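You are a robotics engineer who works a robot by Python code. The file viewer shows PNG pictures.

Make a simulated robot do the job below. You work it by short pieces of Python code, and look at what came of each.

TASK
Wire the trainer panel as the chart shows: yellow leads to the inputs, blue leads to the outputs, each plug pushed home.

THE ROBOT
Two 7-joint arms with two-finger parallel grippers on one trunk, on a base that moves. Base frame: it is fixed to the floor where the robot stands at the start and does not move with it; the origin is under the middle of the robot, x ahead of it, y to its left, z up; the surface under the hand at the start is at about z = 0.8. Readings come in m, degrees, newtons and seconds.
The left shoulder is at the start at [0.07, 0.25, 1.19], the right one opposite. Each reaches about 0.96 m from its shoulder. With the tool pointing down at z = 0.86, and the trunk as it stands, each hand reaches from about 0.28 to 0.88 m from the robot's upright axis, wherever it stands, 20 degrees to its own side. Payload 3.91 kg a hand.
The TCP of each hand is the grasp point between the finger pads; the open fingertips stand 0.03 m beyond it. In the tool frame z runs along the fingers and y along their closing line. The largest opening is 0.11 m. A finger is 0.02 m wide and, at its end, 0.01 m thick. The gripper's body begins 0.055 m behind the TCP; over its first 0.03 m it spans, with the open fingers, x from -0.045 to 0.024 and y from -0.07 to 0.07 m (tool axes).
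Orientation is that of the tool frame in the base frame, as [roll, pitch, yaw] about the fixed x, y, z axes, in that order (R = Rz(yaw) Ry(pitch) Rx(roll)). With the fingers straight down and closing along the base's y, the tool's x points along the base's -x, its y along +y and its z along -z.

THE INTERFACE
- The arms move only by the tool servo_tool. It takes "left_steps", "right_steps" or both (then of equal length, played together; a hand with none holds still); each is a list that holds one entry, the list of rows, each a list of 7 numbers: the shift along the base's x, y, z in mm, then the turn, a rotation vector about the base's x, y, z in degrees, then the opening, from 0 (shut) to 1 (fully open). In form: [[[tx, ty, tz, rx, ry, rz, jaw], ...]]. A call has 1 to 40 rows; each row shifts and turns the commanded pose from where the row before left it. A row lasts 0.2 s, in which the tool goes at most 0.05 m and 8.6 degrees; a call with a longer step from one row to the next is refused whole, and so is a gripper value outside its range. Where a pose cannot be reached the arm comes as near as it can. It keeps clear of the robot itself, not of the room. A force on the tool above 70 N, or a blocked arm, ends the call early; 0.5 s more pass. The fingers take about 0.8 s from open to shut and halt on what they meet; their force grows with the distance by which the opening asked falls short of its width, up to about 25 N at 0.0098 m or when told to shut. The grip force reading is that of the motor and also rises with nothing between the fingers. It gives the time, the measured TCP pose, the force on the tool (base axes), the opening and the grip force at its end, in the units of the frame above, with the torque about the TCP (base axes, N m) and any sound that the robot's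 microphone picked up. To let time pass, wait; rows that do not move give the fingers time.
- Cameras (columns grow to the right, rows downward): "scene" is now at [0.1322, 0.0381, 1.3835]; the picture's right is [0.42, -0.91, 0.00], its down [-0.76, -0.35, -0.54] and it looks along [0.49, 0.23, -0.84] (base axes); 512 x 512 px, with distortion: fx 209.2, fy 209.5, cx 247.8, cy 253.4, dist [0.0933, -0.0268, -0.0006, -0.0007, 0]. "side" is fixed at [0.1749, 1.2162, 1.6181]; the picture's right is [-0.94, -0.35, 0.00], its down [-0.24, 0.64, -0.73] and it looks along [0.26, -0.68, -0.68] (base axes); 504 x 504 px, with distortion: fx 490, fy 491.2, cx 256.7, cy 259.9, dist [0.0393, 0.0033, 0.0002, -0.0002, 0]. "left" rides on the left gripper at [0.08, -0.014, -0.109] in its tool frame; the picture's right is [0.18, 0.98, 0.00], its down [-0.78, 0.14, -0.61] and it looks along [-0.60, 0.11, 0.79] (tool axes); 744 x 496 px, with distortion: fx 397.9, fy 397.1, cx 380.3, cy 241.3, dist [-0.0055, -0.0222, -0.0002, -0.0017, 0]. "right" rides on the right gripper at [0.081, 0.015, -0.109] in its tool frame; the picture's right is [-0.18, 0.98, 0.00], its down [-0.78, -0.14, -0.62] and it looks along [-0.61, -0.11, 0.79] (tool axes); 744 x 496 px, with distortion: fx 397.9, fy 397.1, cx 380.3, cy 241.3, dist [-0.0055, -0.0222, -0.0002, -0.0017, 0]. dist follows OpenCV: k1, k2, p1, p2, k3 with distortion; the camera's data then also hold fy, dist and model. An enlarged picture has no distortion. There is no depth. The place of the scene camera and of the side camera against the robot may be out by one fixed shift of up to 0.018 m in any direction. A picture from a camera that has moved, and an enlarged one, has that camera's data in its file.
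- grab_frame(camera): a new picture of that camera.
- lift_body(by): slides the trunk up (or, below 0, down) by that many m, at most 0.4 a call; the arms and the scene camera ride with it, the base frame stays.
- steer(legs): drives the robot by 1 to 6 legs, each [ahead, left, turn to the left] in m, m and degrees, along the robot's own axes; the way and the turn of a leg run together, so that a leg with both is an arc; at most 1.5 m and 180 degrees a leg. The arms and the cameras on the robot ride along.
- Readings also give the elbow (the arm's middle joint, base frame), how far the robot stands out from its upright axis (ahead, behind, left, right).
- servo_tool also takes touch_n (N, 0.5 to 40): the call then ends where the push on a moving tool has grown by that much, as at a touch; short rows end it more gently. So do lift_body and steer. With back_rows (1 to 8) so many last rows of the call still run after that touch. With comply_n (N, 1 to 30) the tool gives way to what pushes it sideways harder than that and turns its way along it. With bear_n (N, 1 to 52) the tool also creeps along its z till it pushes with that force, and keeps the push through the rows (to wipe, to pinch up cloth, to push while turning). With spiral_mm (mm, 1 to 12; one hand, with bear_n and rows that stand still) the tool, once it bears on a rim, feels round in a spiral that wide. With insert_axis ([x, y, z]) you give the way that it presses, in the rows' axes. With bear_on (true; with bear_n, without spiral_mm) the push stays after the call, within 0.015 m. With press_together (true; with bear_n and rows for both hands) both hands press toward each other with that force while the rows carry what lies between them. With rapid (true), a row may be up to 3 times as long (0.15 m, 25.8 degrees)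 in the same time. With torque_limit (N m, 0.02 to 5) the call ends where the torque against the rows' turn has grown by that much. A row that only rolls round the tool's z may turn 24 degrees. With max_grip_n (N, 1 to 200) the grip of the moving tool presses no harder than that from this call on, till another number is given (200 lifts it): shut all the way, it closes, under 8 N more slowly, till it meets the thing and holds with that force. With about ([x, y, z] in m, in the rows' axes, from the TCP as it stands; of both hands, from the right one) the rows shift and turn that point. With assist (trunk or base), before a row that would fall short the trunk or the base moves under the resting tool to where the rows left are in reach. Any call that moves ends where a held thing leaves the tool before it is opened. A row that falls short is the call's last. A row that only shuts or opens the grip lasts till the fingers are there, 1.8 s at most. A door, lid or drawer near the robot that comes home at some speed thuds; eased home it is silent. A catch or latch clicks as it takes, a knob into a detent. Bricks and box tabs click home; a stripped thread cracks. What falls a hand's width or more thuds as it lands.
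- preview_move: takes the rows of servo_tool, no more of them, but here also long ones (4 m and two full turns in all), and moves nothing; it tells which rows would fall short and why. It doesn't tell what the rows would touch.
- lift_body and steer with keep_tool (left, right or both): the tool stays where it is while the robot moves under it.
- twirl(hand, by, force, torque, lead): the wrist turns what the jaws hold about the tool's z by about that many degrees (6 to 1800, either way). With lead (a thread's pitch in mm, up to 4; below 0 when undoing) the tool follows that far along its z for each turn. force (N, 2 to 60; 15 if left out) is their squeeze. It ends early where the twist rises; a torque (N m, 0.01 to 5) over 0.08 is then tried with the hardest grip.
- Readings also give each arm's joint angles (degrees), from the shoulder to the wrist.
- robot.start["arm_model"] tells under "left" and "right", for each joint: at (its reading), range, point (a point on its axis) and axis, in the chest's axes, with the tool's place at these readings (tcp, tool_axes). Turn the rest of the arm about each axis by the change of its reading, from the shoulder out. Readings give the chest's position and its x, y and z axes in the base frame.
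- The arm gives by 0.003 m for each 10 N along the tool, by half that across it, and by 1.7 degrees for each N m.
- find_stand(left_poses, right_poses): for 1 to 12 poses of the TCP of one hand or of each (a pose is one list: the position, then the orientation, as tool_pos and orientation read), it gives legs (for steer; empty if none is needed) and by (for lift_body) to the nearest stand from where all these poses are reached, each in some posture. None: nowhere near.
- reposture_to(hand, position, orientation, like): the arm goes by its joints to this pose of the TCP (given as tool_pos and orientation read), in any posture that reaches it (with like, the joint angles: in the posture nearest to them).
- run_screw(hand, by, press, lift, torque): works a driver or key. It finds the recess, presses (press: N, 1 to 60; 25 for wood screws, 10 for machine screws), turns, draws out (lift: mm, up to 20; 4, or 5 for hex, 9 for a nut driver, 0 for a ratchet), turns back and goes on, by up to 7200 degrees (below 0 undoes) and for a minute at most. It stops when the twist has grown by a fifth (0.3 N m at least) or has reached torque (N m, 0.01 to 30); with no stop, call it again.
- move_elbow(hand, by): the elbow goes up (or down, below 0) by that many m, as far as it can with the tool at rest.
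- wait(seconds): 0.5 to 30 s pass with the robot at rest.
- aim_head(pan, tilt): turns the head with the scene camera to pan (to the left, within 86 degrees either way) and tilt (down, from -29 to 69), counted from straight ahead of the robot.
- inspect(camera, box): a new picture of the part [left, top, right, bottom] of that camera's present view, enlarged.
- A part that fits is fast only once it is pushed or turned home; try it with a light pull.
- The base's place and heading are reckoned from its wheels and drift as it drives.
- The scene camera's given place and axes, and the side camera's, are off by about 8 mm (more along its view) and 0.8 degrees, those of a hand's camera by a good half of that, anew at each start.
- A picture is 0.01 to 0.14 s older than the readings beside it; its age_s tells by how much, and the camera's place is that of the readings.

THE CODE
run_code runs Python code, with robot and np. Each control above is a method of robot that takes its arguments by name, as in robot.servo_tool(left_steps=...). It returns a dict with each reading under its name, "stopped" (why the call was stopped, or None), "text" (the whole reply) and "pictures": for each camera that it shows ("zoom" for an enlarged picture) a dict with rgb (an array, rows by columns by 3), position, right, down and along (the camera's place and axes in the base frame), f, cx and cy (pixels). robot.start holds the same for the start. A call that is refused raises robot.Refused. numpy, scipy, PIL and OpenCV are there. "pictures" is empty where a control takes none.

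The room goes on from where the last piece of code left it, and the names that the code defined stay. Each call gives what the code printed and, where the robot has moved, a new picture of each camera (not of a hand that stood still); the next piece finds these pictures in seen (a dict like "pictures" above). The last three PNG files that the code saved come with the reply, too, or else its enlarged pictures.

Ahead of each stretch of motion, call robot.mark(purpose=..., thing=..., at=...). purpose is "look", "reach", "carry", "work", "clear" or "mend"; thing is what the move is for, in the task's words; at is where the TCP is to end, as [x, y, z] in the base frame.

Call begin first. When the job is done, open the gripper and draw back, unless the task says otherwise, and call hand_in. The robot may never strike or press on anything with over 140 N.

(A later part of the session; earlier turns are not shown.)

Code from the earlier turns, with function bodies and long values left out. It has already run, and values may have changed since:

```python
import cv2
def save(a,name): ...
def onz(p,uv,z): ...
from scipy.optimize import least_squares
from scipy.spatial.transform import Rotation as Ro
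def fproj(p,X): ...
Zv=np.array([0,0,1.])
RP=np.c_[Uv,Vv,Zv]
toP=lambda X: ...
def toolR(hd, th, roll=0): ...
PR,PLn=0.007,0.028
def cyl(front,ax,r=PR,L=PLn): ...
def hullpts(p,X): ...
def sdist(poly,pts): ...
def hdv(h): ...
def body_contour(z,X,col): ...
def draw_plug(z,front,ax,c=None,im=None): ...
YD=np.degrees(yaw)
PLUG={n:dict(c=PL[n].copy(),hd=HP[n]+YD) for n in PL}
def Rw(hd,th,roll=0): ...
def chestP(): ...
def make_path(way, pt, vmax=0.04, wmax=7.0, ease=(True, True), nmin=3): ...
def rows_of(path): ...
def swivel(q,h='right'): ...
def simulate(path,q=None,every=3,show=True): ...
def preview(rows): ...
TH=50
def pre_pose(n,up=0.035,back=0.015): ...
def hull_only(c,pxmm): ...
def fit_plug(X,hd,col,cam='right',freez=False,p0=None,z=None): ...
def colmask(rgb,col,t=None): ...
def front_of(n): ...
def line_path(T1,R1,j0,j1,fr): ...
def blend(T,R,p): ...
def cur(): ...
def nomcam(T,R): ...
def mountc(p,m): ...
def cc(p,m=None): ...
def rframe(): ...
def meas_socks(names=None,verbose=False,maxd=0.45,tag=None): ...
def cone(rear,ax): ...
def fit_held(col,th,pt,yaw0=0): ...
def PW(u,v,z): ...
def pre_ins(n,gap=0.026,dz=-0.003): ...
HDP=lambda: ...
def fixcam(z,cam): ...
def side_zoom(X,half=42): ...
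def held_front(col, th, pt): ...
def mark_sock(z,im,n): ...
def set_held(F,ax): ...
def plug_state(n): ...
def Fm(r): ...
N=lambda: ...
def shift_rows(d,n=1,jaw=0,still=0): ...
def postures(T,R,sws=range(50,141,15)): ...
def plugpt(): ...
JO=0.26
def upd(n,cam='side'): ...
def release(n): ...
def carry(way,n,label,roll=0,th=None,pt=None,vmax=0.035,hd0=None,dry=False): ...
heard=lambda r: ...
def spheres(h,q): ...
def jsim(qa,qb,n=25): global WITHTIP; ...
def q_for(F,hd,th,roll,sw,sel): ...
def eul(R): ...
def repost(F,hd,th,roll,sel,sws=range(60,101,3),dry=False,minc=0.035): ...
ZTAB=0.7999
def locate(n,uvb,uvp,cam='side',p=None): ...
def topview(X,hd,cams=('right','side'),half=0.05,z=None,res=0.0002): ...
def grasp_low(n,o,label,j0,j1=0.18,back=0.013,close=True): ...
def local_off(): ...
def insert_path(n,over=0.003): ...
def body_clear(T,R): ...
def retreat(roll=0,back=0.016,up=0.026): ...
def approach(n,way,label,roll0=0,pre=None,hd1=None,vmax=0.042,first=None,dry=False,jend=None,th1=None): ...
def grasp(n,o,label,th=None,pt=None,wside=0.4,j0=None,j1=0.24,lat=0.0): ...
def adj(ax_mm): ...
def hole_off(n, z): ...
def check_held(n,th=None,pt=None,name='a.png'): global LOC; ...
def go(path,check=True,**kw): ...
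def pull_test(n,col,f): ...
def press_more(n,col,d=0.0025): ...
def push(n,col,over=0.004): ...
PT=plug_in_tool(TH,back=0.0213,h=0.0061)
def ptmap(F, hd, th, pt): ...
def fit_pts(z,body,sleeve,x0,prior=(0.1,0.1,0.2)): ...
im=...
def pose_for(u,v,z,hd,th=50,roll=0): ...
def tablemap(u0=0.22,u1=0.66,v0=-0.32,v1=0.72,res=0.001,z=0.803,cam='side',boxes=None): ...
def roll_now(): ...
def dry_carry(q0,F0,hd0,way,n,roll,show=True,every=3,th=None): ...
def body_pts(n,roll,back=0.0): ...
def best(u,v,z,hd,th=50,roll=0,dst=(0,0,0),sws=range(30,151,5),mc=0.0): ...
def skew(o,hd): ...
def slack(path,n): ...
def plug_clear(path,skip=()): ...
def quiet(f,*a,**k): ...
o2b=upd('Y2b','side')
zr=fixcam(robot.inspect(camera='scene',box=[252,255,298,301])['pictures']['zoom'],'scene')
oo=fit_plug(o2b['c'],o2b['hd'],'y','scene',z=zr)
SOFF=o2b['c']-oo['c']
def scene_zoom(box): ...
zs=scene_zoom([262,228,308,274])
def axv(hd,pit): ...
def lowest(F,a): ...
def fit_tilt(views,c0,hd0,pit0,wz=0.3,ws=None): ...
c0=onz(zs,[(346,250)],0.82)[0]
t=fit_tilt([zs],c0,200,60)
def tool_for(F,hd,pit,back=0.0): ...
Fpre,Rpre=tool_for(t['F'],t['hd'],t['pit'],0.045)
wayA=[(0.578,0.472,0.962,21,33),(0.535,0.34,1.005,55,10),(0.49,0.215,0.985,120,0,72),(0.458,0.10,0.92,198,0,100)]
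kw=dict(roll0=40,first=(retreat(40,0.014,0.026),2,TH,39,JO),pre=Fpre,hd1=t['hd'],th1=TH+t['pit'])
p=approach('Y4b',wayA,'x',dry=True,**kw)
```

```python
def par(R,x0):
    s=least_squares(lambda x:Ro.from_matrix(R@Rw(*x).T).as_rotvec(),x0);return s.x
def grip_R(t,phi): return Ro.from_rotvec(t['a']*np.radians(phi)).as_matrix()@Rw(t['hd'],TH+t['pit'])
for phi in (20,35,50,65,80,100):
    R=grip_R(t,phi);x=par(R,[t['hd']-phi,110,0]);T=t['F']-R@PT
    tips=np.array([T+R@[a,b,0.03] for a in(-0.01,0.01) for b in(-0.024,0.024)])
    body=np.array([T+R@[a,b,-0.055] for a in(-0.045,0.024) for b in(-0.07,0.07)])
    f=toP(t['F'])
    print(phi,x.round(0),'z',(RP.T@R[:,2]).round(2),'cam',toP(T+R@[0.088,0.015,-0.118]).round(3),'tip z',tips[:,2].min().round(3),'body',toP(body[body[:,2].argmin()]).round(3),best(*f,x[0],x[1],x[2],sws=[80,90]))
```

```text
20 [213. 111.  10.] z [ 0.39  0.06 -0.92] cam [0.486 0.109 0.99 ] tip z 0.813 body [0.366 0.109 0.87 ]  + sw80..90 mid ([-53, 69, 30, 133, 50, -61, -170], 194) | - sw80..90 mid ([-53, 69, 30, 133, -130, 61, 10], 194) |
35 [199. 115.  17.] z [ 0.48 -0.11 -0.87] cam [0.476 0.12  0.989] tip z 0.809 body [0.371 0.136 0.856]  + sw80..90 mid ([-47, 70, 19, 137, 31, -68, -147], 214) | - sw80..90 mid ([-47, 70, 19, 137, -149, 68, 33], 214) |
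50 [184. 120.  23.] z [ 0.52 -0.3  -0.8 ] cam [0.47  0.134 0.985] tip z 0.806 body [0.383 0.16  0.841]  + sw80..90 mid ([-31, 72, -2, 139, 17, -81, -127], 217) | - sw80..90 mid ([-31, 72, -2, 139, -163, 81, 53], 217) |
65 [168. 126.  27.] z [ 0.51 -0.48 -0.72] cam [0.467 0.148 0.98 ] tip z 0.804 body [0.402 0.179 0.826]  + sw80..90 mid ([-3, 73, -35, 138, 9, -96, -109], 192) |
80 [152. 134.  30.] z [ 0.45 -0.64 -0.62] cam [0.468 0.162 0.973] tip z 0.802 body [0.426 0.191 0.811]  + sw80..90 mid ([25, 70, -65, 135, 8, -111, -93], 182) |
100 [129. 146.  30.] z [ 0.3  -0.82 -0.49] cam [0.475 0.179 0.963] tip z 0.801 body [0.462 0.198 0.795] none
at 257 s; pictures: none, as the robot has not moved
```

```python
PHI=33
Rg=grip_R(t,PHI);xg=par(Rg,[200,115,17]);Fpre=t['F']-Rg[:,2]*0.045;print(xg,toP(Fpre))
def path_in(way,first,end):
    W_=[(plugpt(),0,TH,first[3],JO),first]+[(PW(*w[:3]),w[3],w[5] if len(w)>5 else TH,w[4] if len(w)>4 else 0,JO) for w in way]+[end]
    return make_path(W_,PT,vmax=0.042)
wayA=[(0.578,0.472,0.962,21,33),(0.53,0.34,1.005,55,10),(0.48,0.215,0.975,115,0,72),(0.45,0.115,0.91,172,8,102)]
first=(retreat(40,0.014,0.026),2,TH,39,JO)
p=path_in(wayA,first,(Fpre,xg[0],xg[1],xg[2],JO));qs,w=simulate(p);print(w,len(p),plug_clear(p,skip=('IN3',)))
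qs2,w=simulate([(t['F']-Rg[:,2]*b-Rg@PT,Rg,JO) for b in (0.03,0.015,0)],q=qs[-1],every=1);print(w)
```

```text
[200.8279 114.0601  15.8582] [0.4452 0.0802 0.8478]
0 [0.615 0.519 0.878] [ 63  38 -89 113  15 -55 121] sw98 e0.000 {'chart': 95, 'panel': 93, 'hpanel': 52, 'table': 76, 'me': 178}
3 [0.575 0.476 0.941] [ 70  48 -90 125  27 -50 111] sw93 e0.000 {'chart': 74, 'panel': 108, 'hpanel': 64, 'table': 141, 'me': 203}
6 [0.542 0.42  0.997] [ 87  60 -98 132  55 -40  78] sw86 e0.000 {'chart': 85, 'panel': 113, 'hpanel': 73, 'table': 206, 'me': 211}
9 [0.523 0.349 1.023] [  98   72 -103  134   78  -42   38] sw85 e0.000 {'chart': 133, 'panel': 129, 'hpanel': 77, 'table': 236, 'me': 230}
12 [0.509 0.287 1.027] [ 100   82 -104  132  101  -48   -6] sw87 e0.000 {'chart': 185, 'panel': 125, 'hpanel': 74, 'table': 241, 'me': 253}
15 [0.502 0.246 1.023] [ 101   83 -103  127  111  -61  -34] sw88 e0.000 {'chart': 227, 'panel': 110, 'hpanel': 66, 'table': 251, 'me': 254}
18 [0.495 0.216 1.016] [ 102   82 -102  124  111  -73  -52] sw88 e0.000 {'chart': 256, 'panel': 103, 'hpanel': 64, 'table': 259, 'me': 253}
21 [0.487 0.188 1.006] [ 102   81 -103  124  106  -82  -69] sw88 e0.000 {'chart': 263, 'panel': 102, 'hpanel': 69, 'table': 253, 'me': 252}
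24 [0.477 0.162 0.992] [ 102   82 -104  127   97  -88  -83] sw87 e0.000 {'chart': 265, 'panel': 111, 'hpanel': 58, 'table': 241, 'me': 253}
27 [0.465 0.14  0.973] [ 101   84 -106  133   83  -90  -97] sw86 e0.000 {'chart': 257, 'panel': 133, 'hpanel': 66, 'table': 220, 'me': 254}
30 [0.452 0.119 0.948] [  98   90 -109  140   67  -85 -113] sw85 e0.000 {'chart': 256, 'panel': 168, 'hpanel': 89, 'table': 191, 'me': 256}
33 [0.441 0.099 0.911] [  92   98 -115  143   47  -73 -130] sw80 e0.000 {'chart': 270, 'panel': 209, 'hpanel': 123, 'table': 148, 'me': 241}
36 [0.435 0.088 0.886] [  89  102 -119  143   36  -62 -139] sw76 e0.000 {'chart': 291, 'panel': 232, 'hpanel': 145, 'table': 118, 'me': 244}
{'chart': 56, 'panel': 93, 'hpanel': 52, 'table': 76, 'me': 178, 'err': 0} 37 {'FEED': 17, 'BELT': 74, 'SLOW': 37, 'GRIP': 75, 'IN4': 14, 'IN2': 31}
0 [0.442 0.087 0.873] [  88  101 -121  141   34  -61 -137] sw74 e0.000 {'chart': 292, 'panel': 225, 'hpanel': 140, 'table': 105, 'me': 249}
1 [0.449 0.085 0.86 ] [  88   99 -122  139   32  -59 -135] sw73 e0.000 {'chart': 294, 'panel': 218, 'hpanel': 135, 'table': 92, 'me': 254}
2 [0.456 0.084 0.847] [  87   97 -124  137   31  -58 -133] sw71 e0.000 {'chart': 296, 'panel': 212, 'hpanel': 132, 'table': 79, 'me': 256}
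{'chart': 292, 'panel': 212, 'hpanel': 132, 'table': 79, 'me': 249, 'err': 0}
at 257 s; pictures: none, as the robot has not moved
```

```python
PHI=26
Rg=grip_R(t,PHI);xg=par(Rg,[200,115,17]);Fpre=t['F']-Rg[:,2]*0.045;print(xg,toP(Fpre))
wayA=[(0.578,0.472,0.965,21,33),(0.53,0.34,1.005,55,10),(0.482,0.215,0.975,117,0,70),(0.458,0.11,0.905,180,6,100)]
p=path_in(wayA,first,(Fpre,xg[0],xg[1],xg[2],JO));qs,w=simulate(p);print(w,len(p),plug_clear(p,skip=('IN3',)),np.max([q[3] for q in qs]))
assert w['err']<1 and w['chart']>45 and np.max([q[3] for q in qs])<142
robot.mark(purpose='reach',thing='other plug of the IN 3 lead',at=list(p[-1][0]))
r=go(p)
```

```text
[207.2782 112.4667  12.7056] [0.4468 0.0765 0.8489]
0 [0.615 0.519 0.878] [ 63  38 -89 113  15 -55 121] sw98 e0.000 {'chart': 95, 'panel': 93, 'hpanel': 52, 'table': 76, 'me': 178}
3 [0.576 0.477 0.941] [ 70  48 -90 125  27 -51 111] sw93 e0.000 {'chart': 74, 'panel': 108, 'hpanel': 63, 'table': 141, 'me': 202}
6 [0.543 0.422 0.998] [ 87  60 -98 132  54 -41  79] sw86 e0.000 {'chart': 82, 'panel': 113, 'hpanel': 73, 'table': 207, 'me': 212}
9 [0.524 0.351 1.022] [  98   71 -103  134   77  -42   40] sw85 e0.000 {'chart': 131, 'panel': 129, 'hpanel': 77, 'table': 236, 'me': 228}
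12 [0.51  0.29  1.027] [ 100   81 -103  132  100  -47   -4] sw87 e0.000 {'chart': 183, 'panel': 126, 'hpanel': 74, 'table': 241, 'me': 252}
15 [0.502 0.249 1.023] [ 101   83 -102  127  112  -60  -33] sw88 e0.000 {'chart': 226, 'panel': 109, 'hpanel': 66, 'table': 248, 'me': 254}
18 [0.497 0.218 1.016] [ 101   82 -102  123  113  -72  -53] sw88 e0.000 {'chart': 257, 'panel': 99, 'hpanel': 61, 'table': 258, 'me': 253}
21 [0.492 0.191 1.007] [ 101   81 -102  122  109  -81  -70] sw88 e0.000 {'chart': 267, 'panel': 94, 'hpanel': 63, 'table': 253, 'me': 252}
24 [0.487 0.165 0.994] [ 101   81 -103  124  102  -87  -86] sw87 e0.000 {'chart': 273, 'panel': 96, 'hpanel': 43, 'table': 242, 'me': 252}
27 [0.478 0.143 0.976] [ 101   83 -105  129   90  -89 -101] sw87 e0.000 {'chart': 268, 'panel': 111, 'hpanel': 44, 'table': 225, 'me': 254}
30 [0.466 0.121 0.953] [  98   89 -107  135   75  -85 -117] sw86 e0.000 {'chart': 266, 'panel': 141, 'hpanel': 64, 'table': 200, 'me': 256}
33 [0.452 0.1   0.924] [  95   97 -111  140   60  -74 -136] sw83 e0.000 {'chart': 283, 'panel': 181, 'hpanel': 99, 'table': 166, 'me': 256}
36 [0.439 0.083 0.891] [  90  104 -116  140   47  -59 -150] sw78 e0.000 {'chart': 308, 'panel': 219, 'hpanel': 135, 'table': 127, 'me': 252}
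37 [0.438 0.082 0.888] [  89  105 -117  140   46  -57 -152] sw77 e0.000 {'chart': 312, 'panel': 222, 'hpanel': 139, 'table': 123, 'me': 251}
{'chart': 55, 'panel': 93, 'hpanel': 41, 'table': 76, 'me': 178, 'err': 0} 38 {'FEED': 17, 'BELT': 72, 'SLOW': 37, 'GRIP': 75, 'IN4': 14, 'IN2': 31} 140.45548867609622
rows 37 t 265.5 stop None err [-0.9 -3.2 -0.2] 0.28 F [-0.3 -0.1 -0.1] w 0.0286 0.1 q [  85  105 -113  140   45  -56 -151] sw76 {'chart': 316, 'panel': 228, 'hpanel': 145, 'table': 124, 'me': 251} []
at 266 s; pictures: scene, right, side
```

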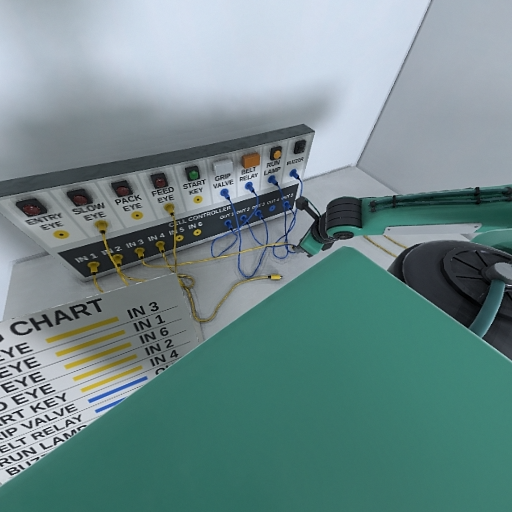

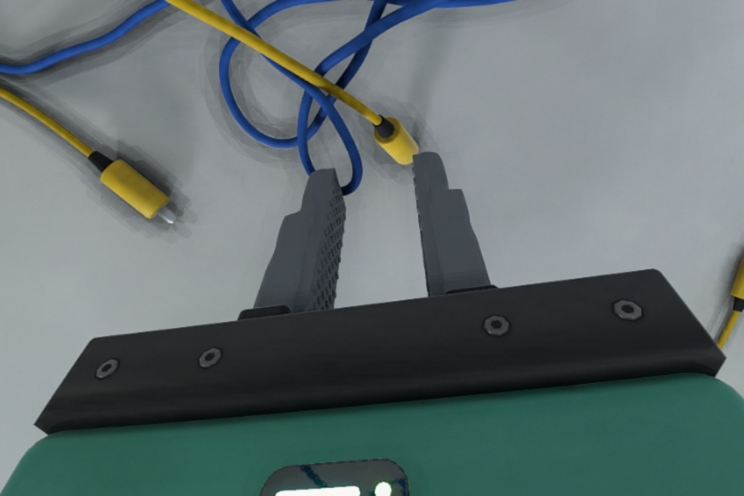

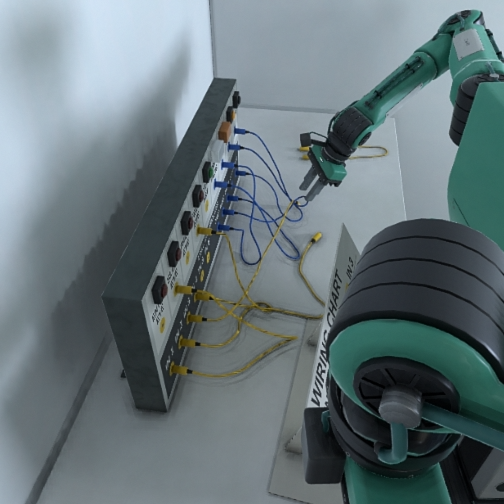

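```python
zh=cc(robot.inspect(camera='right',box=[270,50,480,190+20])['pictures']['zoom'])
zd=fixcam(robot.inspect(camera='side',box=[275,175,335,235])['pictures']['zoom'],'side')
zs=scene_zoom([262,222,318,278])
save(zh['rgb'],'a.png');save(np.hstack([zd['rgb'][:500],zs['rgb'][:500]]),'b.png')
```

```text
at 266 s; pictures: a.png, b.png
```

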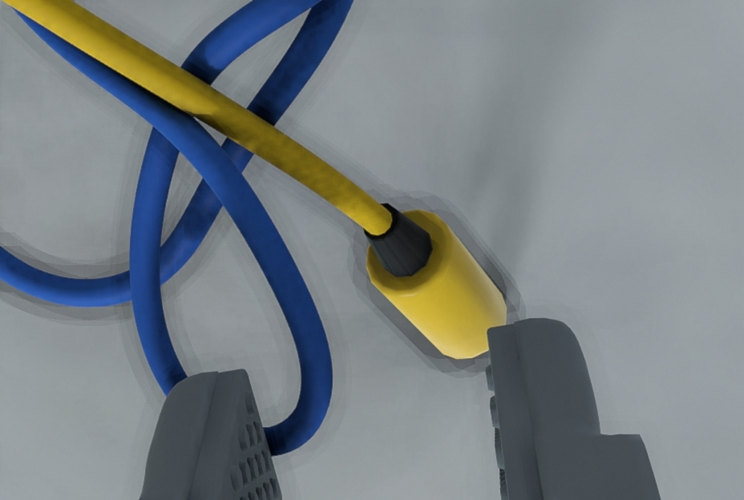

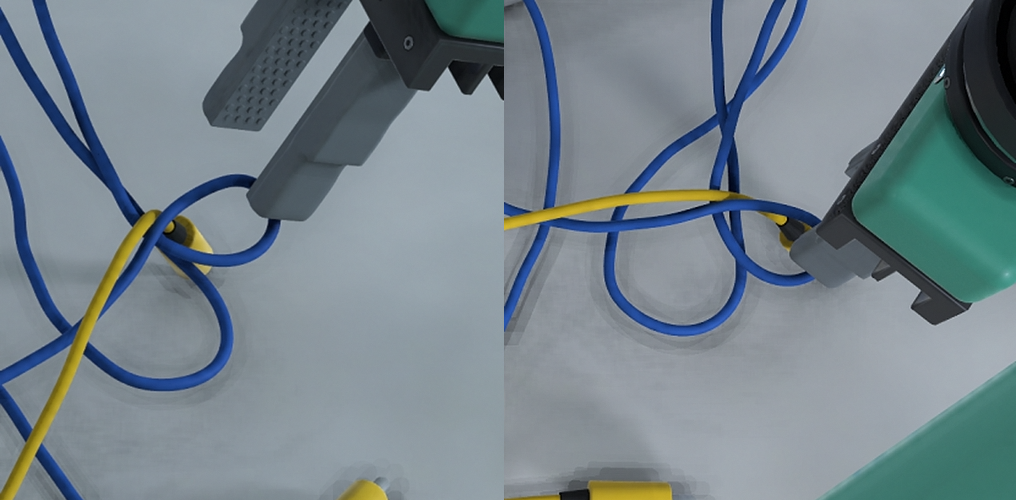

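```python
def ray(p,uv):
    d=p['along']+p['right']*(uv[0]-p['cx'])/p['f']+p['down']*(uv[1]-p['cy'])/p.get('fy',p['f']);return p['position'],d/np.linalg.norm(d)
def tri(*obs):
    A=np.zeros((3,3));b=np.zeros(3);rs=[ray(*o) for o in obs]
    for o_,d in rs: M=np.eye(3)-np.outer(d,d);A+=M;b+=M@o_
    X=np.linalg.solve(A,b);return X,[round(1000*np.linalg.norm((X-o_)-d*((X-o_)@d)),1) for o_,d in rs]
X,e=tri((zh,(379,220)),(zd,(171,227)),(zs,(783-504,221)));print('relief end',toP(X).round(4),e)
X2,e=tri((zh,(175,120)),(zd,(160,232)),(zs,(722-504,205)));print('crossing',toP(X2).round(4),e)
c0=onz(zh,[(437,287)],0.815)[0]
t2=fit_tilt([zh],c0,240,35)
im=draw_plug(zd,t2['F'],t2['a']);cv2.polylines(im,[(hullpts(zd,cone(t2['F']-t2['a']*PLn,t2['a']))*16).astype(np.int32)],True,(255,0,0),1,cv2.LINE_AA,4)
save(np.hstack([t2['im'],im[:496]]),'a.png');print(toP(t2['F']-t2['a']*0.038))
```

```text
relief end [0.4734 0.0842 0.8378] [np.float64(1.0), np.float64(1.2), np.float64(0.4)]
crossing [0.4754 0.1134 0.8578] [np.float64(0.5), np.float64(1.7), np.float64(1.4)]
Traceback (most recent call last):
  File "code124", line 9, in <module>
    c0=onz(zh,[(437,287)],0.815)[0]
       ~~~^^^^^^^^^^^^^^^^^^^^^^
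  File "code2", line 20, in onz
    v=ray(p,uv); t=(z-p['position'][2])/v[:,2]
  File "code124", line 2, in ray
    d=p['along']+p['right']*(uv[0]-p['cx'])/p['f']+p['down']*(uv[1]-p['cy'])/p.get('fy',p['f']);return p['position'],d/np.linalg.norm(d)
                             ~~~~~^~~~~~~~
TypeError: unsupported operand type(s) for -: 'tuple' and 'float'
at 266 s; pictures: none, as the robot has not moved
```

```python
import linecache
src=''.join(linecache.getlines('code2'))
exec(src[src.index('def ray'):src.index('S0=robot')])
c0=onz(zh,[(437,287)],0.815)[0]
t2=fit_tilt([zh],c0,240,35)
im=draw_plug(zd,t2['F'],t2['a']);cv2.polylines(im,[(hullpts(zd,cone(t2['F']-t2['a']*PLn,t2['a']))*16).astype(np.int32)],True,(255,0,0),1,cv2.LINE_AA,4)
save(np.hstack([t2['im'],im[:496]]),'a.png');print(toP(t2['F']-t2['a']*0.038))
# curl: match rays of the hand view against the side view's trace
side_tr=np.array([(160,232),(185,203),(215,185),(250,180),(275,200),(272,228),(255,252),(220,260),(185,255),(165,244)],float)
tt=np.linspace(0,len(side_tr)-1,200);side_tr=np.c_[np.interp(tt,range(10),side_tr[:,0]),np.interp(tt,range(10),side_tr[:,1])]
for uv in [(230,190),(285,280),(315,360),(300,430),(275,440),(172,385),(148,300),(148,200)]:
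    cand=[(tri((zh,uv),(zd,s)),i) for i,s in enumerate(side_tr)];e=np.array([c[0][1][0] for c in cand])
    idx=[i for i in range(1,199) if e[i]<e[i-1] and e[i]<=e[i+1] and e[i]<0.002]
    print(uv,[(toP(cand[i][0][0]).round(3).tolist(),side_tr[i].round(0).tolist()) for i in idx])
T,R=cur();print('tips',[toP(T+R@[0,s*0.019,0.03]).round(3) for s in(1,-1)])
```

```text
front [0.4659 0.061  0.8062] hd 244.2 pitch 36.1 med 0.34 low -1.1
[0.4792 0.0887 0.8286]
(230, 190) [([0.47, 0.105, 0.858], [176.0, 214.0]), ([0.471, 0.105, 0.845], [170.0, 246.0])]
(285, 280) [([0.462, 0.096, 0.861], [205.0, 191.0]), ([0.463, 0.094, 0.834], [197.0, 257.0])]
(315, 360) [([0.454, 0.09, 0.86], [234.0, 182.0]), ([0.453, 0.086, 0.829], [229.0, 258.0])]
(300, 430) [([0.445, 0.089, 0.858], [262.0, 190.0]), ([0.443, 0.086, 0.837], [263.0, 240.0])]
(275, 440) [([0.443, 0.091, 0.858], [269.0, 195.0]), ([0.441, 0.09, 0.843], [269.0, 232.0])]
(172, 385) [([0.447, 0.106, 0.872], [255.0, 184.0]), ([0.445, 0.106, 0.847], [256.0, 251.0])]
(148, 300) [([0.455, 0.111, 0.875], [227.0, 183.0]), ([0.454, 0.112, 0.847], [223.0, 259.0])]
(148, 200) [([0.465, 0.114, 0.87], [192.0, 199.0]), ([0.467, 0.115, 0.85], [183.0, 254.0])]
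tips [array([0.459, 0.063, 0.865]), array([0.442, 0.096, 0.856])]
at 266 s; pictures: a.png
```

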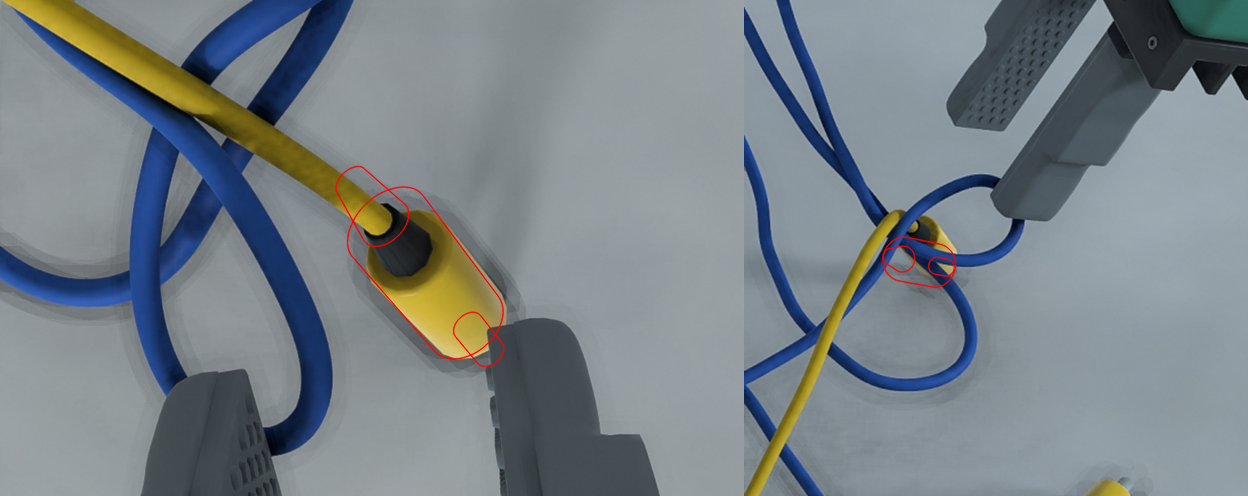

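```python
def fit_tilt2(views,c0,hd0,pit0,feats,wz=0.15,ws=None,show=None):
    cons=[]
    for zz in views:
        c,pm=body_contour(zz,c0,'y');c=hull_only(c,pm);cons.append((c[::max(1,len(c)//100)],pm))
    def un(x):
        a=axv(x[3],x[4]);return c0+x[:3]/1000+a*PLn/2,a
    def rs(x):
        F,a=un(x);r=[(sdist(hullpts(zz,cyl(F,a)),c)+0.5)/pm*(1 if ws is None else ws[i]) for i,(zz,(c,pm)) in enumerate(zip(views,cons))]
        for zz,d,uv,w in feats:
            X=F-a*d;pm=zz['f']/((X-zz['position'])@zz['along'])/1000;r+=[(fproj(zz,X)[0]-uv)/pm*w]*6
        return np.r_[np.concatenate(r),[wz*(lowest(F,a)-ZTAB)*1000]*6]
    s=least_squares(rs,np.array([0.01,0.01,0.01,hd0,pit0]),x_scale=[1,1,1,3,3],loss='soft_l1',f_scale=0.3);F,a=un(s.x)
    print('front',toP(F).round(4),'hd %.1f pitch %.1f med %.2f low %.1f'%(s.x[3],s.x[4],np.median(np.abs(s.fun)),(lowest(F,a)-ZTAB)*1000))
    ims=[]
    for zz in show or views:
        im=draw_plug(zz,F,a);cv2.polylines(im,[(hullpts(zz,cone(F-a*PLn,a))*16).astype(np.int32)],True,(255,0,0),1,cv2.LINE_AA,4);ims.append(im[:496])
    return dict(F=F,a=a,hd=s.x[3],pit=s.x[4],im=np.hstack(ims))
zd2=fixcam(robot.inspect(camera='side',box=[286,192,310,216])['pictures']['zoom'],'side')
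c0=onz(zh,[(437,287)],0.82)[0]
t2=fit_tilt2([zh],c0,245,52,[(zh,0.038,np.array([379,220.]),1.5),(zh,0.028,np.array([406,252.]),1.0),(zd,0.038,np.array([171,227.]),0.5)],show=[zh,zd2])
save(t2['im'],'a.png')
```

```text
front [0.4665 0.062  0.8066] hd 250.0 pitch 52.1 med 0.31 low -2.0
at 266 s; pictures: a.png
```

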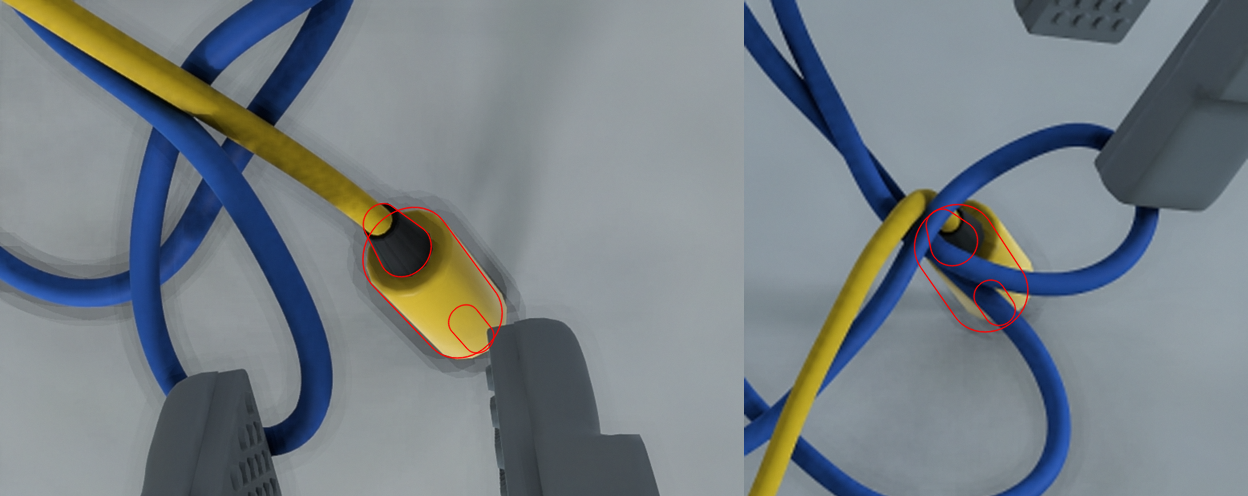

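```python
t2=fit_tilt2([zh],c0,245,52,[(zh,0.038,np.array([379,220.]),1.5),(zh,0.028,np.array([406,252.]),1.0),(zd,0.038,np.array([171,227.]),0.5)],wz=1.0,show=[zh,zd2])
save(t2['im'],'a.png')
CURL=np.array([(0.475,0.113,0.858),(0.47,0.105,0.858),(0.462,0.096,0.861),(0.454,0.09,0.86),(0.445,0.089,0.858),(0.441,0.095,0.85),(0.445,0.106,0.847),(0.454,0.112,0.847),(0.467,0.115,0.85)])
CW=np.array([PW(*c) for c in CURL])
def fdist(T,R,X,j=0.22):
    L=(X-T)@R;h=j*0.055;out=[]
    for s in(1,-1):
        lo=np.array([-0.01,min(s*h,s*(h+0.013)),-0.055]);hi=np.array([0.01,max(s*h,s*(h+0.013)),0.03])
        out.append(np.linalg.norm(np.maximum(0,np.maximum(lo-L,L-hi)),axis=1).min())
    return np.round(np.array(out)*1000,1)
T,R=cur();print('now',fdist(T,R,CW,0.26))
for phi in (0,20,30,40,50,65,80):
    R=grip_R(t2,phi);x=par(R,[t2['hd']-phi,105,0]);T=t2['F']-R@PT
    tips=np.array([T+R@[a,b,0.03] for a in(-0.01,0.01) for b in(-0.024,0.024)])
    body=np.array([T+R@[a,b,-0.055] for a in(-0.045,0.024) for b in(-0.07,0.07)])
    qs,w=simulate(line_path(T,R,JO,JO,[0.25,0.5,0.75,1]),show=False)
    print(phi,x.round(0),'z',(RP.T@R[:,2]).round(2),'curl',fdist(T,R,CW),'tip z',tips[:,2].min().round(3),'body',toP(body[body[:,2].argmin()]).round(3),qs[-1].round(0),w['err'])
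```

```text
front [0.4664 0.0624 0.8083] hd 250.2 pitch 52.2 med 0.35 low -0.3
now [21.7  3.5]
0 [250. 102.   0.] z [ 0.07  0.2  -0.98] curl [34.3  8.7] tip z 0.817 body [0.382 0.035 0.893] [  52.   95.  -80.  121.   85.  -54. -172.] 227
20 [234. 104.  12.] z [ 0.31  0.08 -0.95] curl [28.1  1.9] tip z 0.812 body [0.364 0.067 0.875] [  58.   98.  -91.  130.   58.  -48. -172.] 53
30 [226. 106.  18.] z [ 0.4  -0.01 -0.91] curl [24.  0.] tip z 0.809 body [0.36  0.084 0.864] [  82.   99. -115.  133.   43.  -52. -167.] 0
40 [217. 109.  23.] z [ 0.49 -0.1  -0.87] curl [19.7  0. ] tip z 0.807 body [0.359 0.1   0.852] [  82.   97. -120.  136.   28.  -57. -149.] 0
50 [207. 113.  28.] z [ 0.55 -0.2  -0.81] curl [15.3  0. ] tip z 0.804 body [0.361 0.116 0.839] [  82.   94. -124.  138.   16.  -64. -132.] 0
65 [191. 122.  34.] z [ 0.61 -0.37 -0.71] curl [9.4 0. ] tip z 0.801 body [0.371 0.138 0.821] [  80.   85. -128.  139.    5.  -80. -111.] 0
80 [173. 132.  37.] z [ 0.61 -0.53 -0.59] curl [1.  3.1] tip z 0.799 body [0.389 0.156 0.803] [  77.   75. -131.  137.    3.  -98.  -93.] 0
at 266 s; pictures: a.png
```

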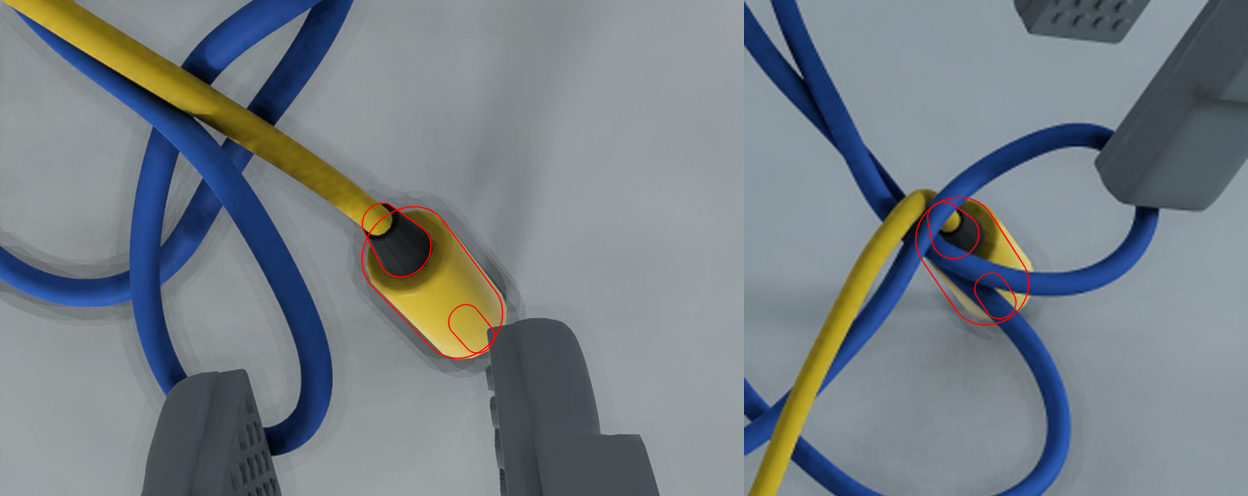

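```python
PHI=33
R1=grip_R(t2,PHI);T1=t2['F']-R1@PT-R1[:,2]*0.022-R1[:,0]*0.005
T0,R0=cur();rv=Ro.from_matrix(R1@R0.T).as_rotvec();d=T1-T0;print(toP(T0),toP(T1),np.degrees(np.linalg.norm(rv)))
path=[(T0,R0,JO)]
for s,sz in ((0.25,0.05),(0.6,0.3),(0.87,0.7),(1,1)):
    path.append((T0+np.r_[d[:2]*s,d[2]*sz],Ro.from_rotvec(rv*s).as_matrix()@R0,JO))
print([fdist(T,R,CW,0.26).tolist() for T,R,j in path]);qs,w=simulate(path,every=1)
assert w['err']<1
robot.mark(purpose='reach',thing='other plug of the IN 3 lead',at=list(T1))
r=go(path)
zh=cc(robot.inspect(camera='right',box=[270,70,480,210])['pictures']['zoom'])
zd2=fixcam(robot.inspect(camera='side',box=[282,186,318,222])['pictures']['zoom'],'side')
save(np.hstack([draw_plug(zh,t2['F'],t2['a'])[:496],draw_plug(zd2,t2['F'],t2['a'])[:496]]),'a.png')
```

```text
[0.4371 0.0802 0.8878] [0.4435 0.0683 0.8648] 16.703600775727196
[[21.7, 3.5], [24.1, 0.4], [26.2, 0.0], [26.7, 0.2], [26.5, 3.7]]
0 [0.437 0.08  0.888] [  85  104 -114  140   45  -57 -150] sw76 e0.000 {'chart': 313, 'panel': 223, 'hpanel': 140, 'table': 123, 'me': 252}
1 [0.439 0.077 0.887] [  85  104 -113  140   45  -57 -154] sw75 e0.000 {'chart': 315, 'panel': 221, 'hpanel': 141, 'table': 121, 'me': 252}
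2 [0.441 0.073 0.881] [  84  104 -113  139   44  -56 -160] sw75 e0.000 {'chart': 312, 'panel': 219, 'hpanel': 142, 'table': 114, 'me': 253}
3 [0.443 0.07  0.872] [  83  103 -114  138   42  -55 -163] sw73 e0.000 {'chart': 310, 'panel': 217, 'hpanel': 145, 'table': 104, 'me': 253}
4 [0.443 0.068 0.865] [  82  102 -114  137   41  -55 -164] sw72 e0.000 {'chart': 310, 'panel': 216, 'hpanel': 148, 'table': 97, 'me': 254}
rows 4 t 266.9 stop None err [-1.4 -0.6 -0.9] 0.4 F [ 0.3 -0.4 -0.3] w 0.0286 0.1 q [  82  103 -114  138   42  -54 -166] sw72 {'chart': 311, 'panel': 220, 'hpanel': 152, 'table': 97, 'me': 253} []
at 267 s; pictures: scene, right, side, a.png
```

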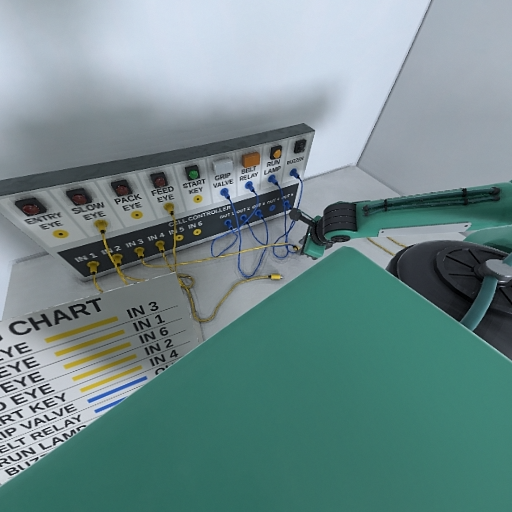

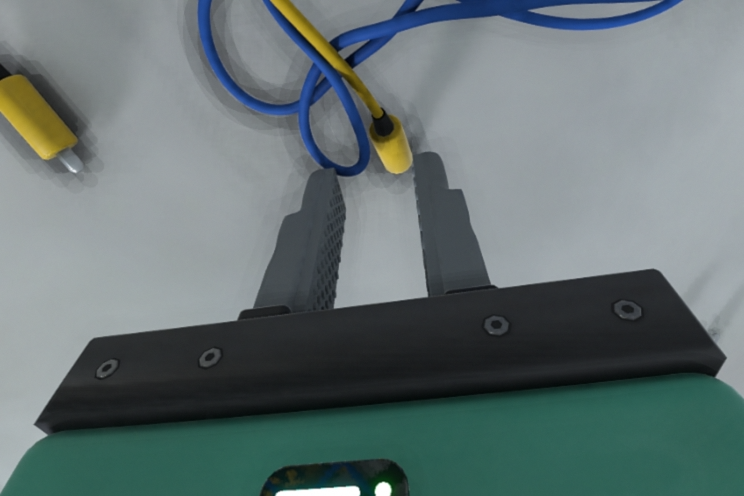

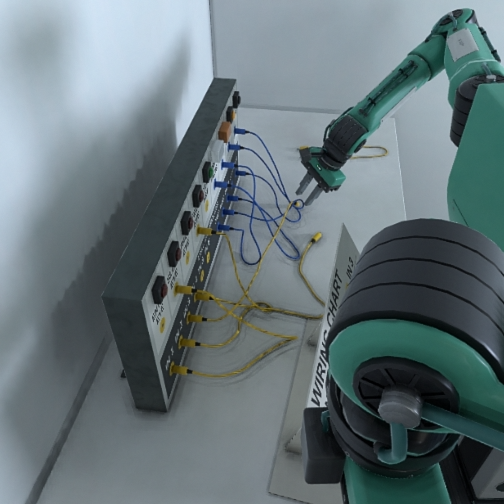

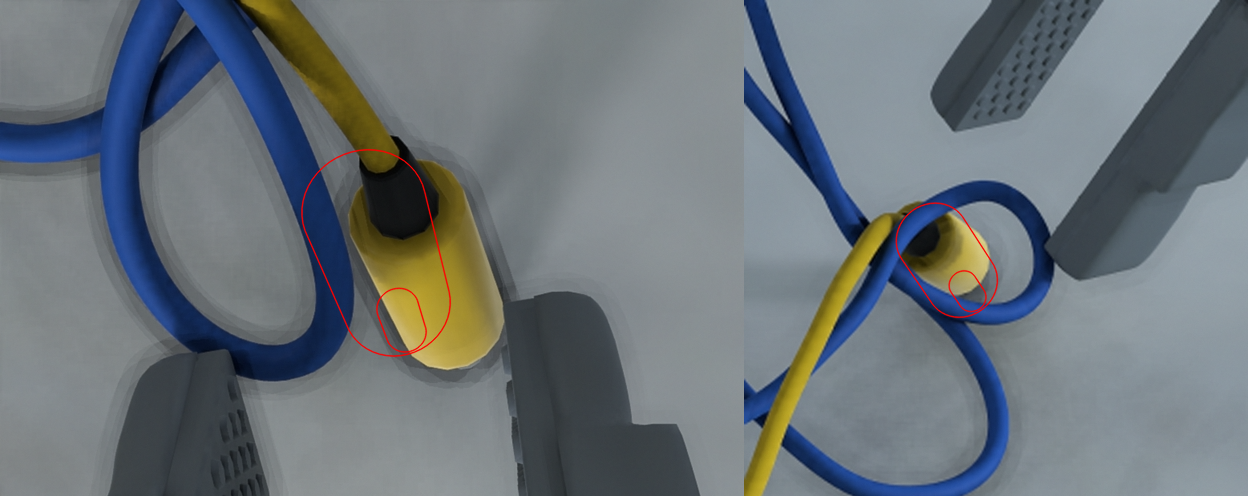

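```python
zd2=fixcam(robot.inspect(camera='side',box=[286,192,310,216])['pictures']['zoom'],'side')
c0=onz(zh,[(430,265)],0.82)[0]
t3=fit_tilt2([zh],c0,245,50,[(zh,0.038,np.array([381,158.]),1.5),(zh,0.028,np.array([404,207.]),1.0)],wz=1.0,show=[zh,zd2])
save(t3['im'],'a.png')
```

```text
front [0.4687 0.0551 0.808 ] hd 251.7 pitch 45.3 med 0.24 low -0.2
at 267 s; pictures: a.png
```

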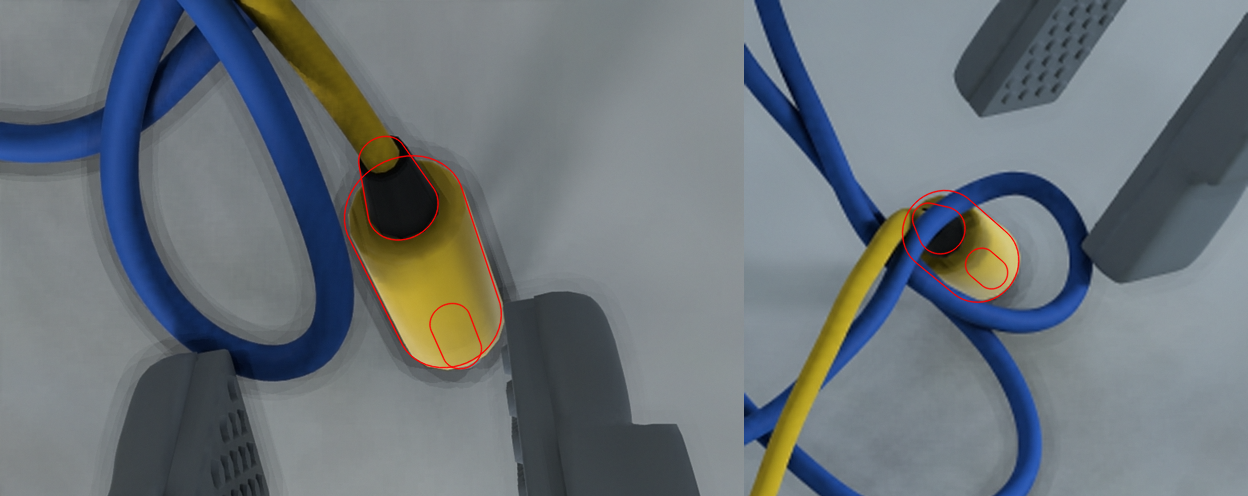

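```python
for phi in (30,35,40):
    R=grip_R(t3,phi);T=t3['F']-R@PT
    tips=np.array([T+R@[a,b,0.03] for a in(-0.01,0.01) for b in(-0.024,0.024)])
    qs,w=simulate(line_path(T,R,JO,JO,[0.25,0.5,0.75,1]),show=False);print(phi,par(R,[220,100,20]).round(0),tips[:,2].min().round(4),qs[-1].round(0),w['err'])
PHI=34
R1=grip_R(t3,PHI);T1=t3['F']-R1@PT
T0,R0=cur();print('move in tool',(R0.T@(T1-T0)*1000).round(1))
d=R1.T@(T1-T0);rv=Ro.from_matrix(R1@R0.T).as_rotvec();path=[(T0,R0,JO)]
for sx,sy,sz in ((0.1,0.5,0.2),(0.3,0.9,0.55),(0.7,1,0.88),(1,1,1)):
    path.append((T0+R1@(d*[sx,sy,sz]),Ro.from_rotvec(rv*sy).as_matrix()@R0,JO))
robot.mark(purpose='reach',thing='other plug of the IN 3 lead',at=list(T1))
r=go(path)
zh=cc(robot.inspect(camera='right',box=[285,110,465,230])['pictures']['zoom'])
zd2=fixcam(robot.inspect(camera='side',box=[286,190,314,218])['pictures']['zoom'],'side')
T,R=cur();Fh=T+R@PT;ah=R@toolR(0,TH).T[:,0]
save(np.hstack([draw_plug(zh,Fh,ah)[:496],draw_plug(zd2,Fh,ah)[:496]]),'a.png')
```

```text
30 [229.  99.  21.] 0.8079 [  81.   96. -114.  133.   43.  -60. -168.] 0
35 [225. 101.  24.] 0.8064 [  81.   95. -116.  135.   36.  -61. -160.] 0
40 [221. 103.  27.] 0.805 [  81.   94. -118.  136.   29.  -64. -152.] 0
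move in tool [ 5.3  4.4 24.6]
rows 4 t 268.0 stop None err [-3.1 -1.  -0.6] 0.45 F [-0.  -1.  -0.4] w 0.0285 0.1 q [  80   96 -117  134   34  -59 -160] sw70 {'chart': 305, 'panel': 203, 'hpanel': 144, 'table': 75, 'me': 256} []
at 268 s; pictures: scene, right, side, a.png
```

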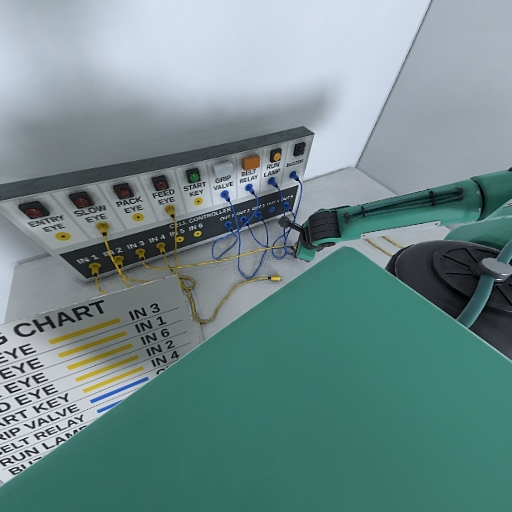

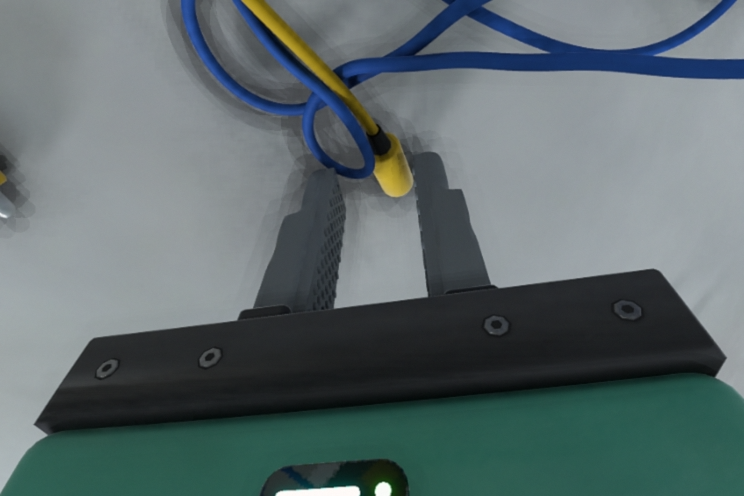

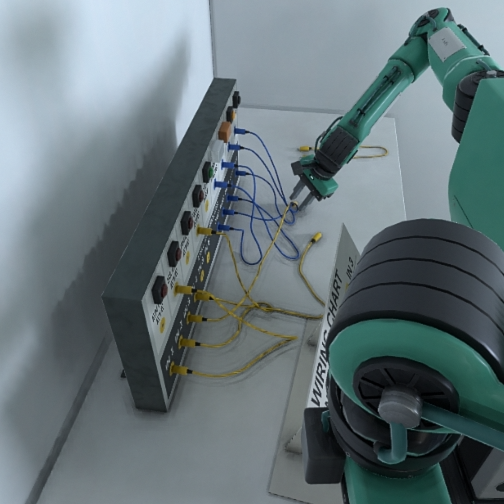

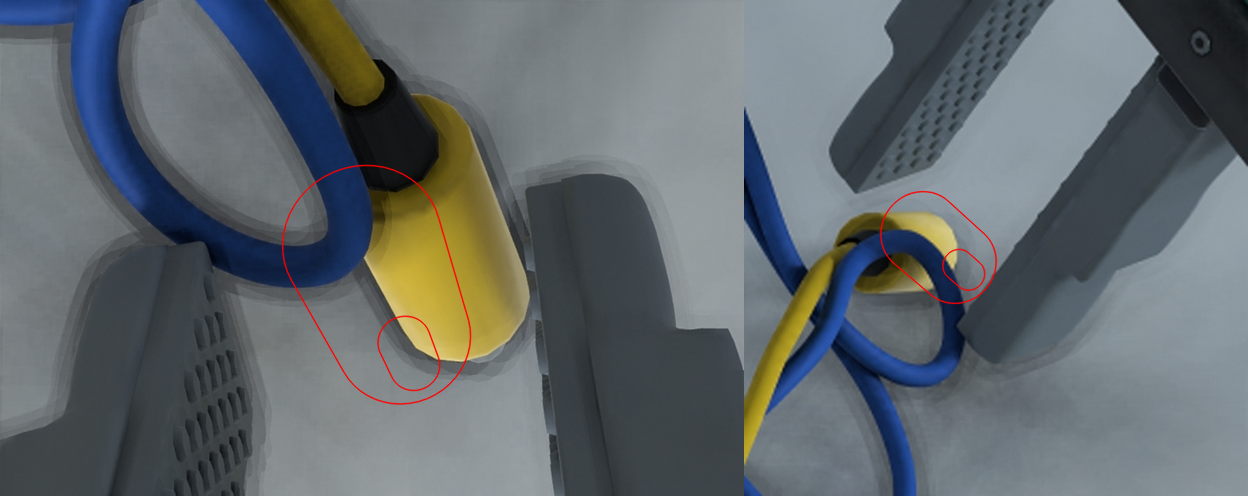

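```python
c0=onz(zh,[(440,230)],0.815)[0]
t4=fit_tilt2([zh],c0,245,32,[(zh,0.038,np.array([362,84.]),1.5),(zh,0.028,np.array([398,147.]),1.0)],wz=1.0,show=[zh,zd2])
save(t4['im'],'a.png')
T,R=cur();print('plug front in tool',(R.T@(t4['F']-T)*1000).round(1),'rear',(R.T@(t4['F']-t4['a']*0.028-T)*1000).round(1),'axis',(R.T@t4['a']).round(2))
side_tr=np.array([(822,320),(840,280),(862,250),(895,238),(925,250),(948,290),(953,335),(938,370),(905,374),(870,355),(840,330)],float)-[744,0]
tt=np.linspace(0,len(side_tr)-1,300);k=len(side_tr);side_tr=np.c_[np.interp(tt,range(k),side_tr[:,0]),np.interp(tt,range(k),side_tr[:,1])]
for uv in [(250,20),(305,110),(345,200),(325,260),(270,265),(200,235),(120,150),(98,50)]:
    cand=[(tri((zh,uv),(zd2,s)),i) for i,s in enumerate(side_tr)];e=np.array([c[0][1][0] for c in cand])
    idx=[i for i in range(1,299) if e[i]<e[i-1] and e[i]<=e[i+1] and e[i]<0.002]
    print(uv,[(toP(cand[i][0][0]).round(3).tolist(),(R.T@(cand[i][0][0]-T)*1000).round(0).tolist(),side_tr[i].round(0).tolist()) for i in idx])
```

```text
front [0.4736 0.0514 0.8069] hd 250.7 pitch 34.1 med 0.31 low -0.2
plug front in tool [-9.   6.1 42.8] rear [15.2  3.5 28.9] axis [-0.86  0.09  0.5 ]
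(250, 20) [([0.482, 0.094, 0.837], [34.0, -4.0, 14.0], [114.0, 255.0]), ([0.484, 0.088, 0.815], [27.0, -7.0, 35.0], [101.0, 334.0])]
(305, 110) [([0.479, 0.086, 0.833], [25.0, -2.0, 17.0], [136.0, 243.0]), ([0.481, 0.075, 0.802], [13.0, -6.0, 47.0], [121.0, 351.0])]
(345, 200) [([0.475, 0.076, 0.827], [14.0, -1.0, 22.0], [162.0, 243.0]), ([0.476, 0.06, 0.788], [-4.0, -5.0, 60.0], [152.0, 369.0])]
(325, 260) [([0.47, 0.071, 0.818], [6.0, -5.0, 29.0], [193.0, 271.0]), ([0.47, 0.058, 0.787], [-10.0, -9.0, 58.0], [192.0, 370.0])]
(270, 265) [([0.466, 0.07, 0.804], [0.0, -12.0, 40.0], [209.0, 334.0])]
(200, 235) [([0.466, 0.081, 0.812], [9.0, -16.0, 31.0], [209.0, 334.0])]
(120, 150) [([0.469, 0.098, 0.838], [29.0, -14.0, 7.0], [192.0, 269.0]), ([0.468, 0.091, 0.812], [19.0, -21.0, 31.0], [191.0, 370.0])]
(98, 50) [([0.474, 0.106, 0.848], [40.0, -12.0, -2.0], [161.0, 242.0]), ([0.475, 0.098, 0.817], [29.0, -19.0, 28.0], [152.0, 369.0])]
at 268 s; pictures: a.png
```

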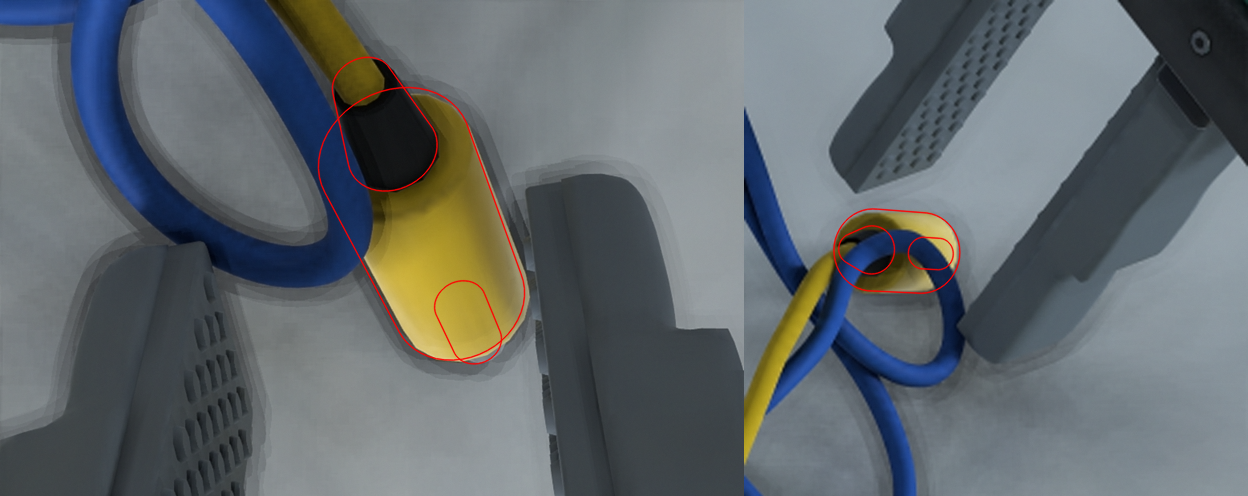

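```python
T,R=cur();xh=R[:,0].copy();print((RP.T@R).round(2));xh[2]=0;xh/=np.linalg.norm(xh)
T1=T-xh*0.021+Zv*0.002+R[:,1]*0.002
path=line_path(T1,R,JO,JO,[0.3,0.75,1.0]);print(simulate(path,show=False)[1])
robot.mark(purpose='mend',thing='free the fingertip from the blue curl beside the yellow plug',at=list(T1))
r=go(path)
zh=cc(robot.inspect(camera='right',box=[255,40,480,190])['pictures']['zoom'])
zd2=fixcam(robot.inspect(camera='side',box=[282,184,320,222])['pictures']['zoom'],'side')
save(np.hstack([zh['rgb'][:496],zd2['rgb'][:496]]),'a.png')
```

```text
[[ 0.63  0.66  0.41]
 [ 0.76 -0.64 -0.14]
 [ 0.17  0.4  -0.9 ]]
{'chart': 303, 'panel': 200, 'hpanel': 141, 'table': 74, 'me': 255, 'err': 0}
rows 3 t 269.0 stop None err [0.8 1.6 1.3] 0.18 F [-0.  -0.1  0.5] w 0.0286 0.0 q [  79  100 -116  135   35  -57 -163] sw69 {'chart': 318, 'panel': 214, 'hpanel': 153, 'table': 79, 'me': 255} []
at 269 s; pictures: scene, right, side, a.png
```

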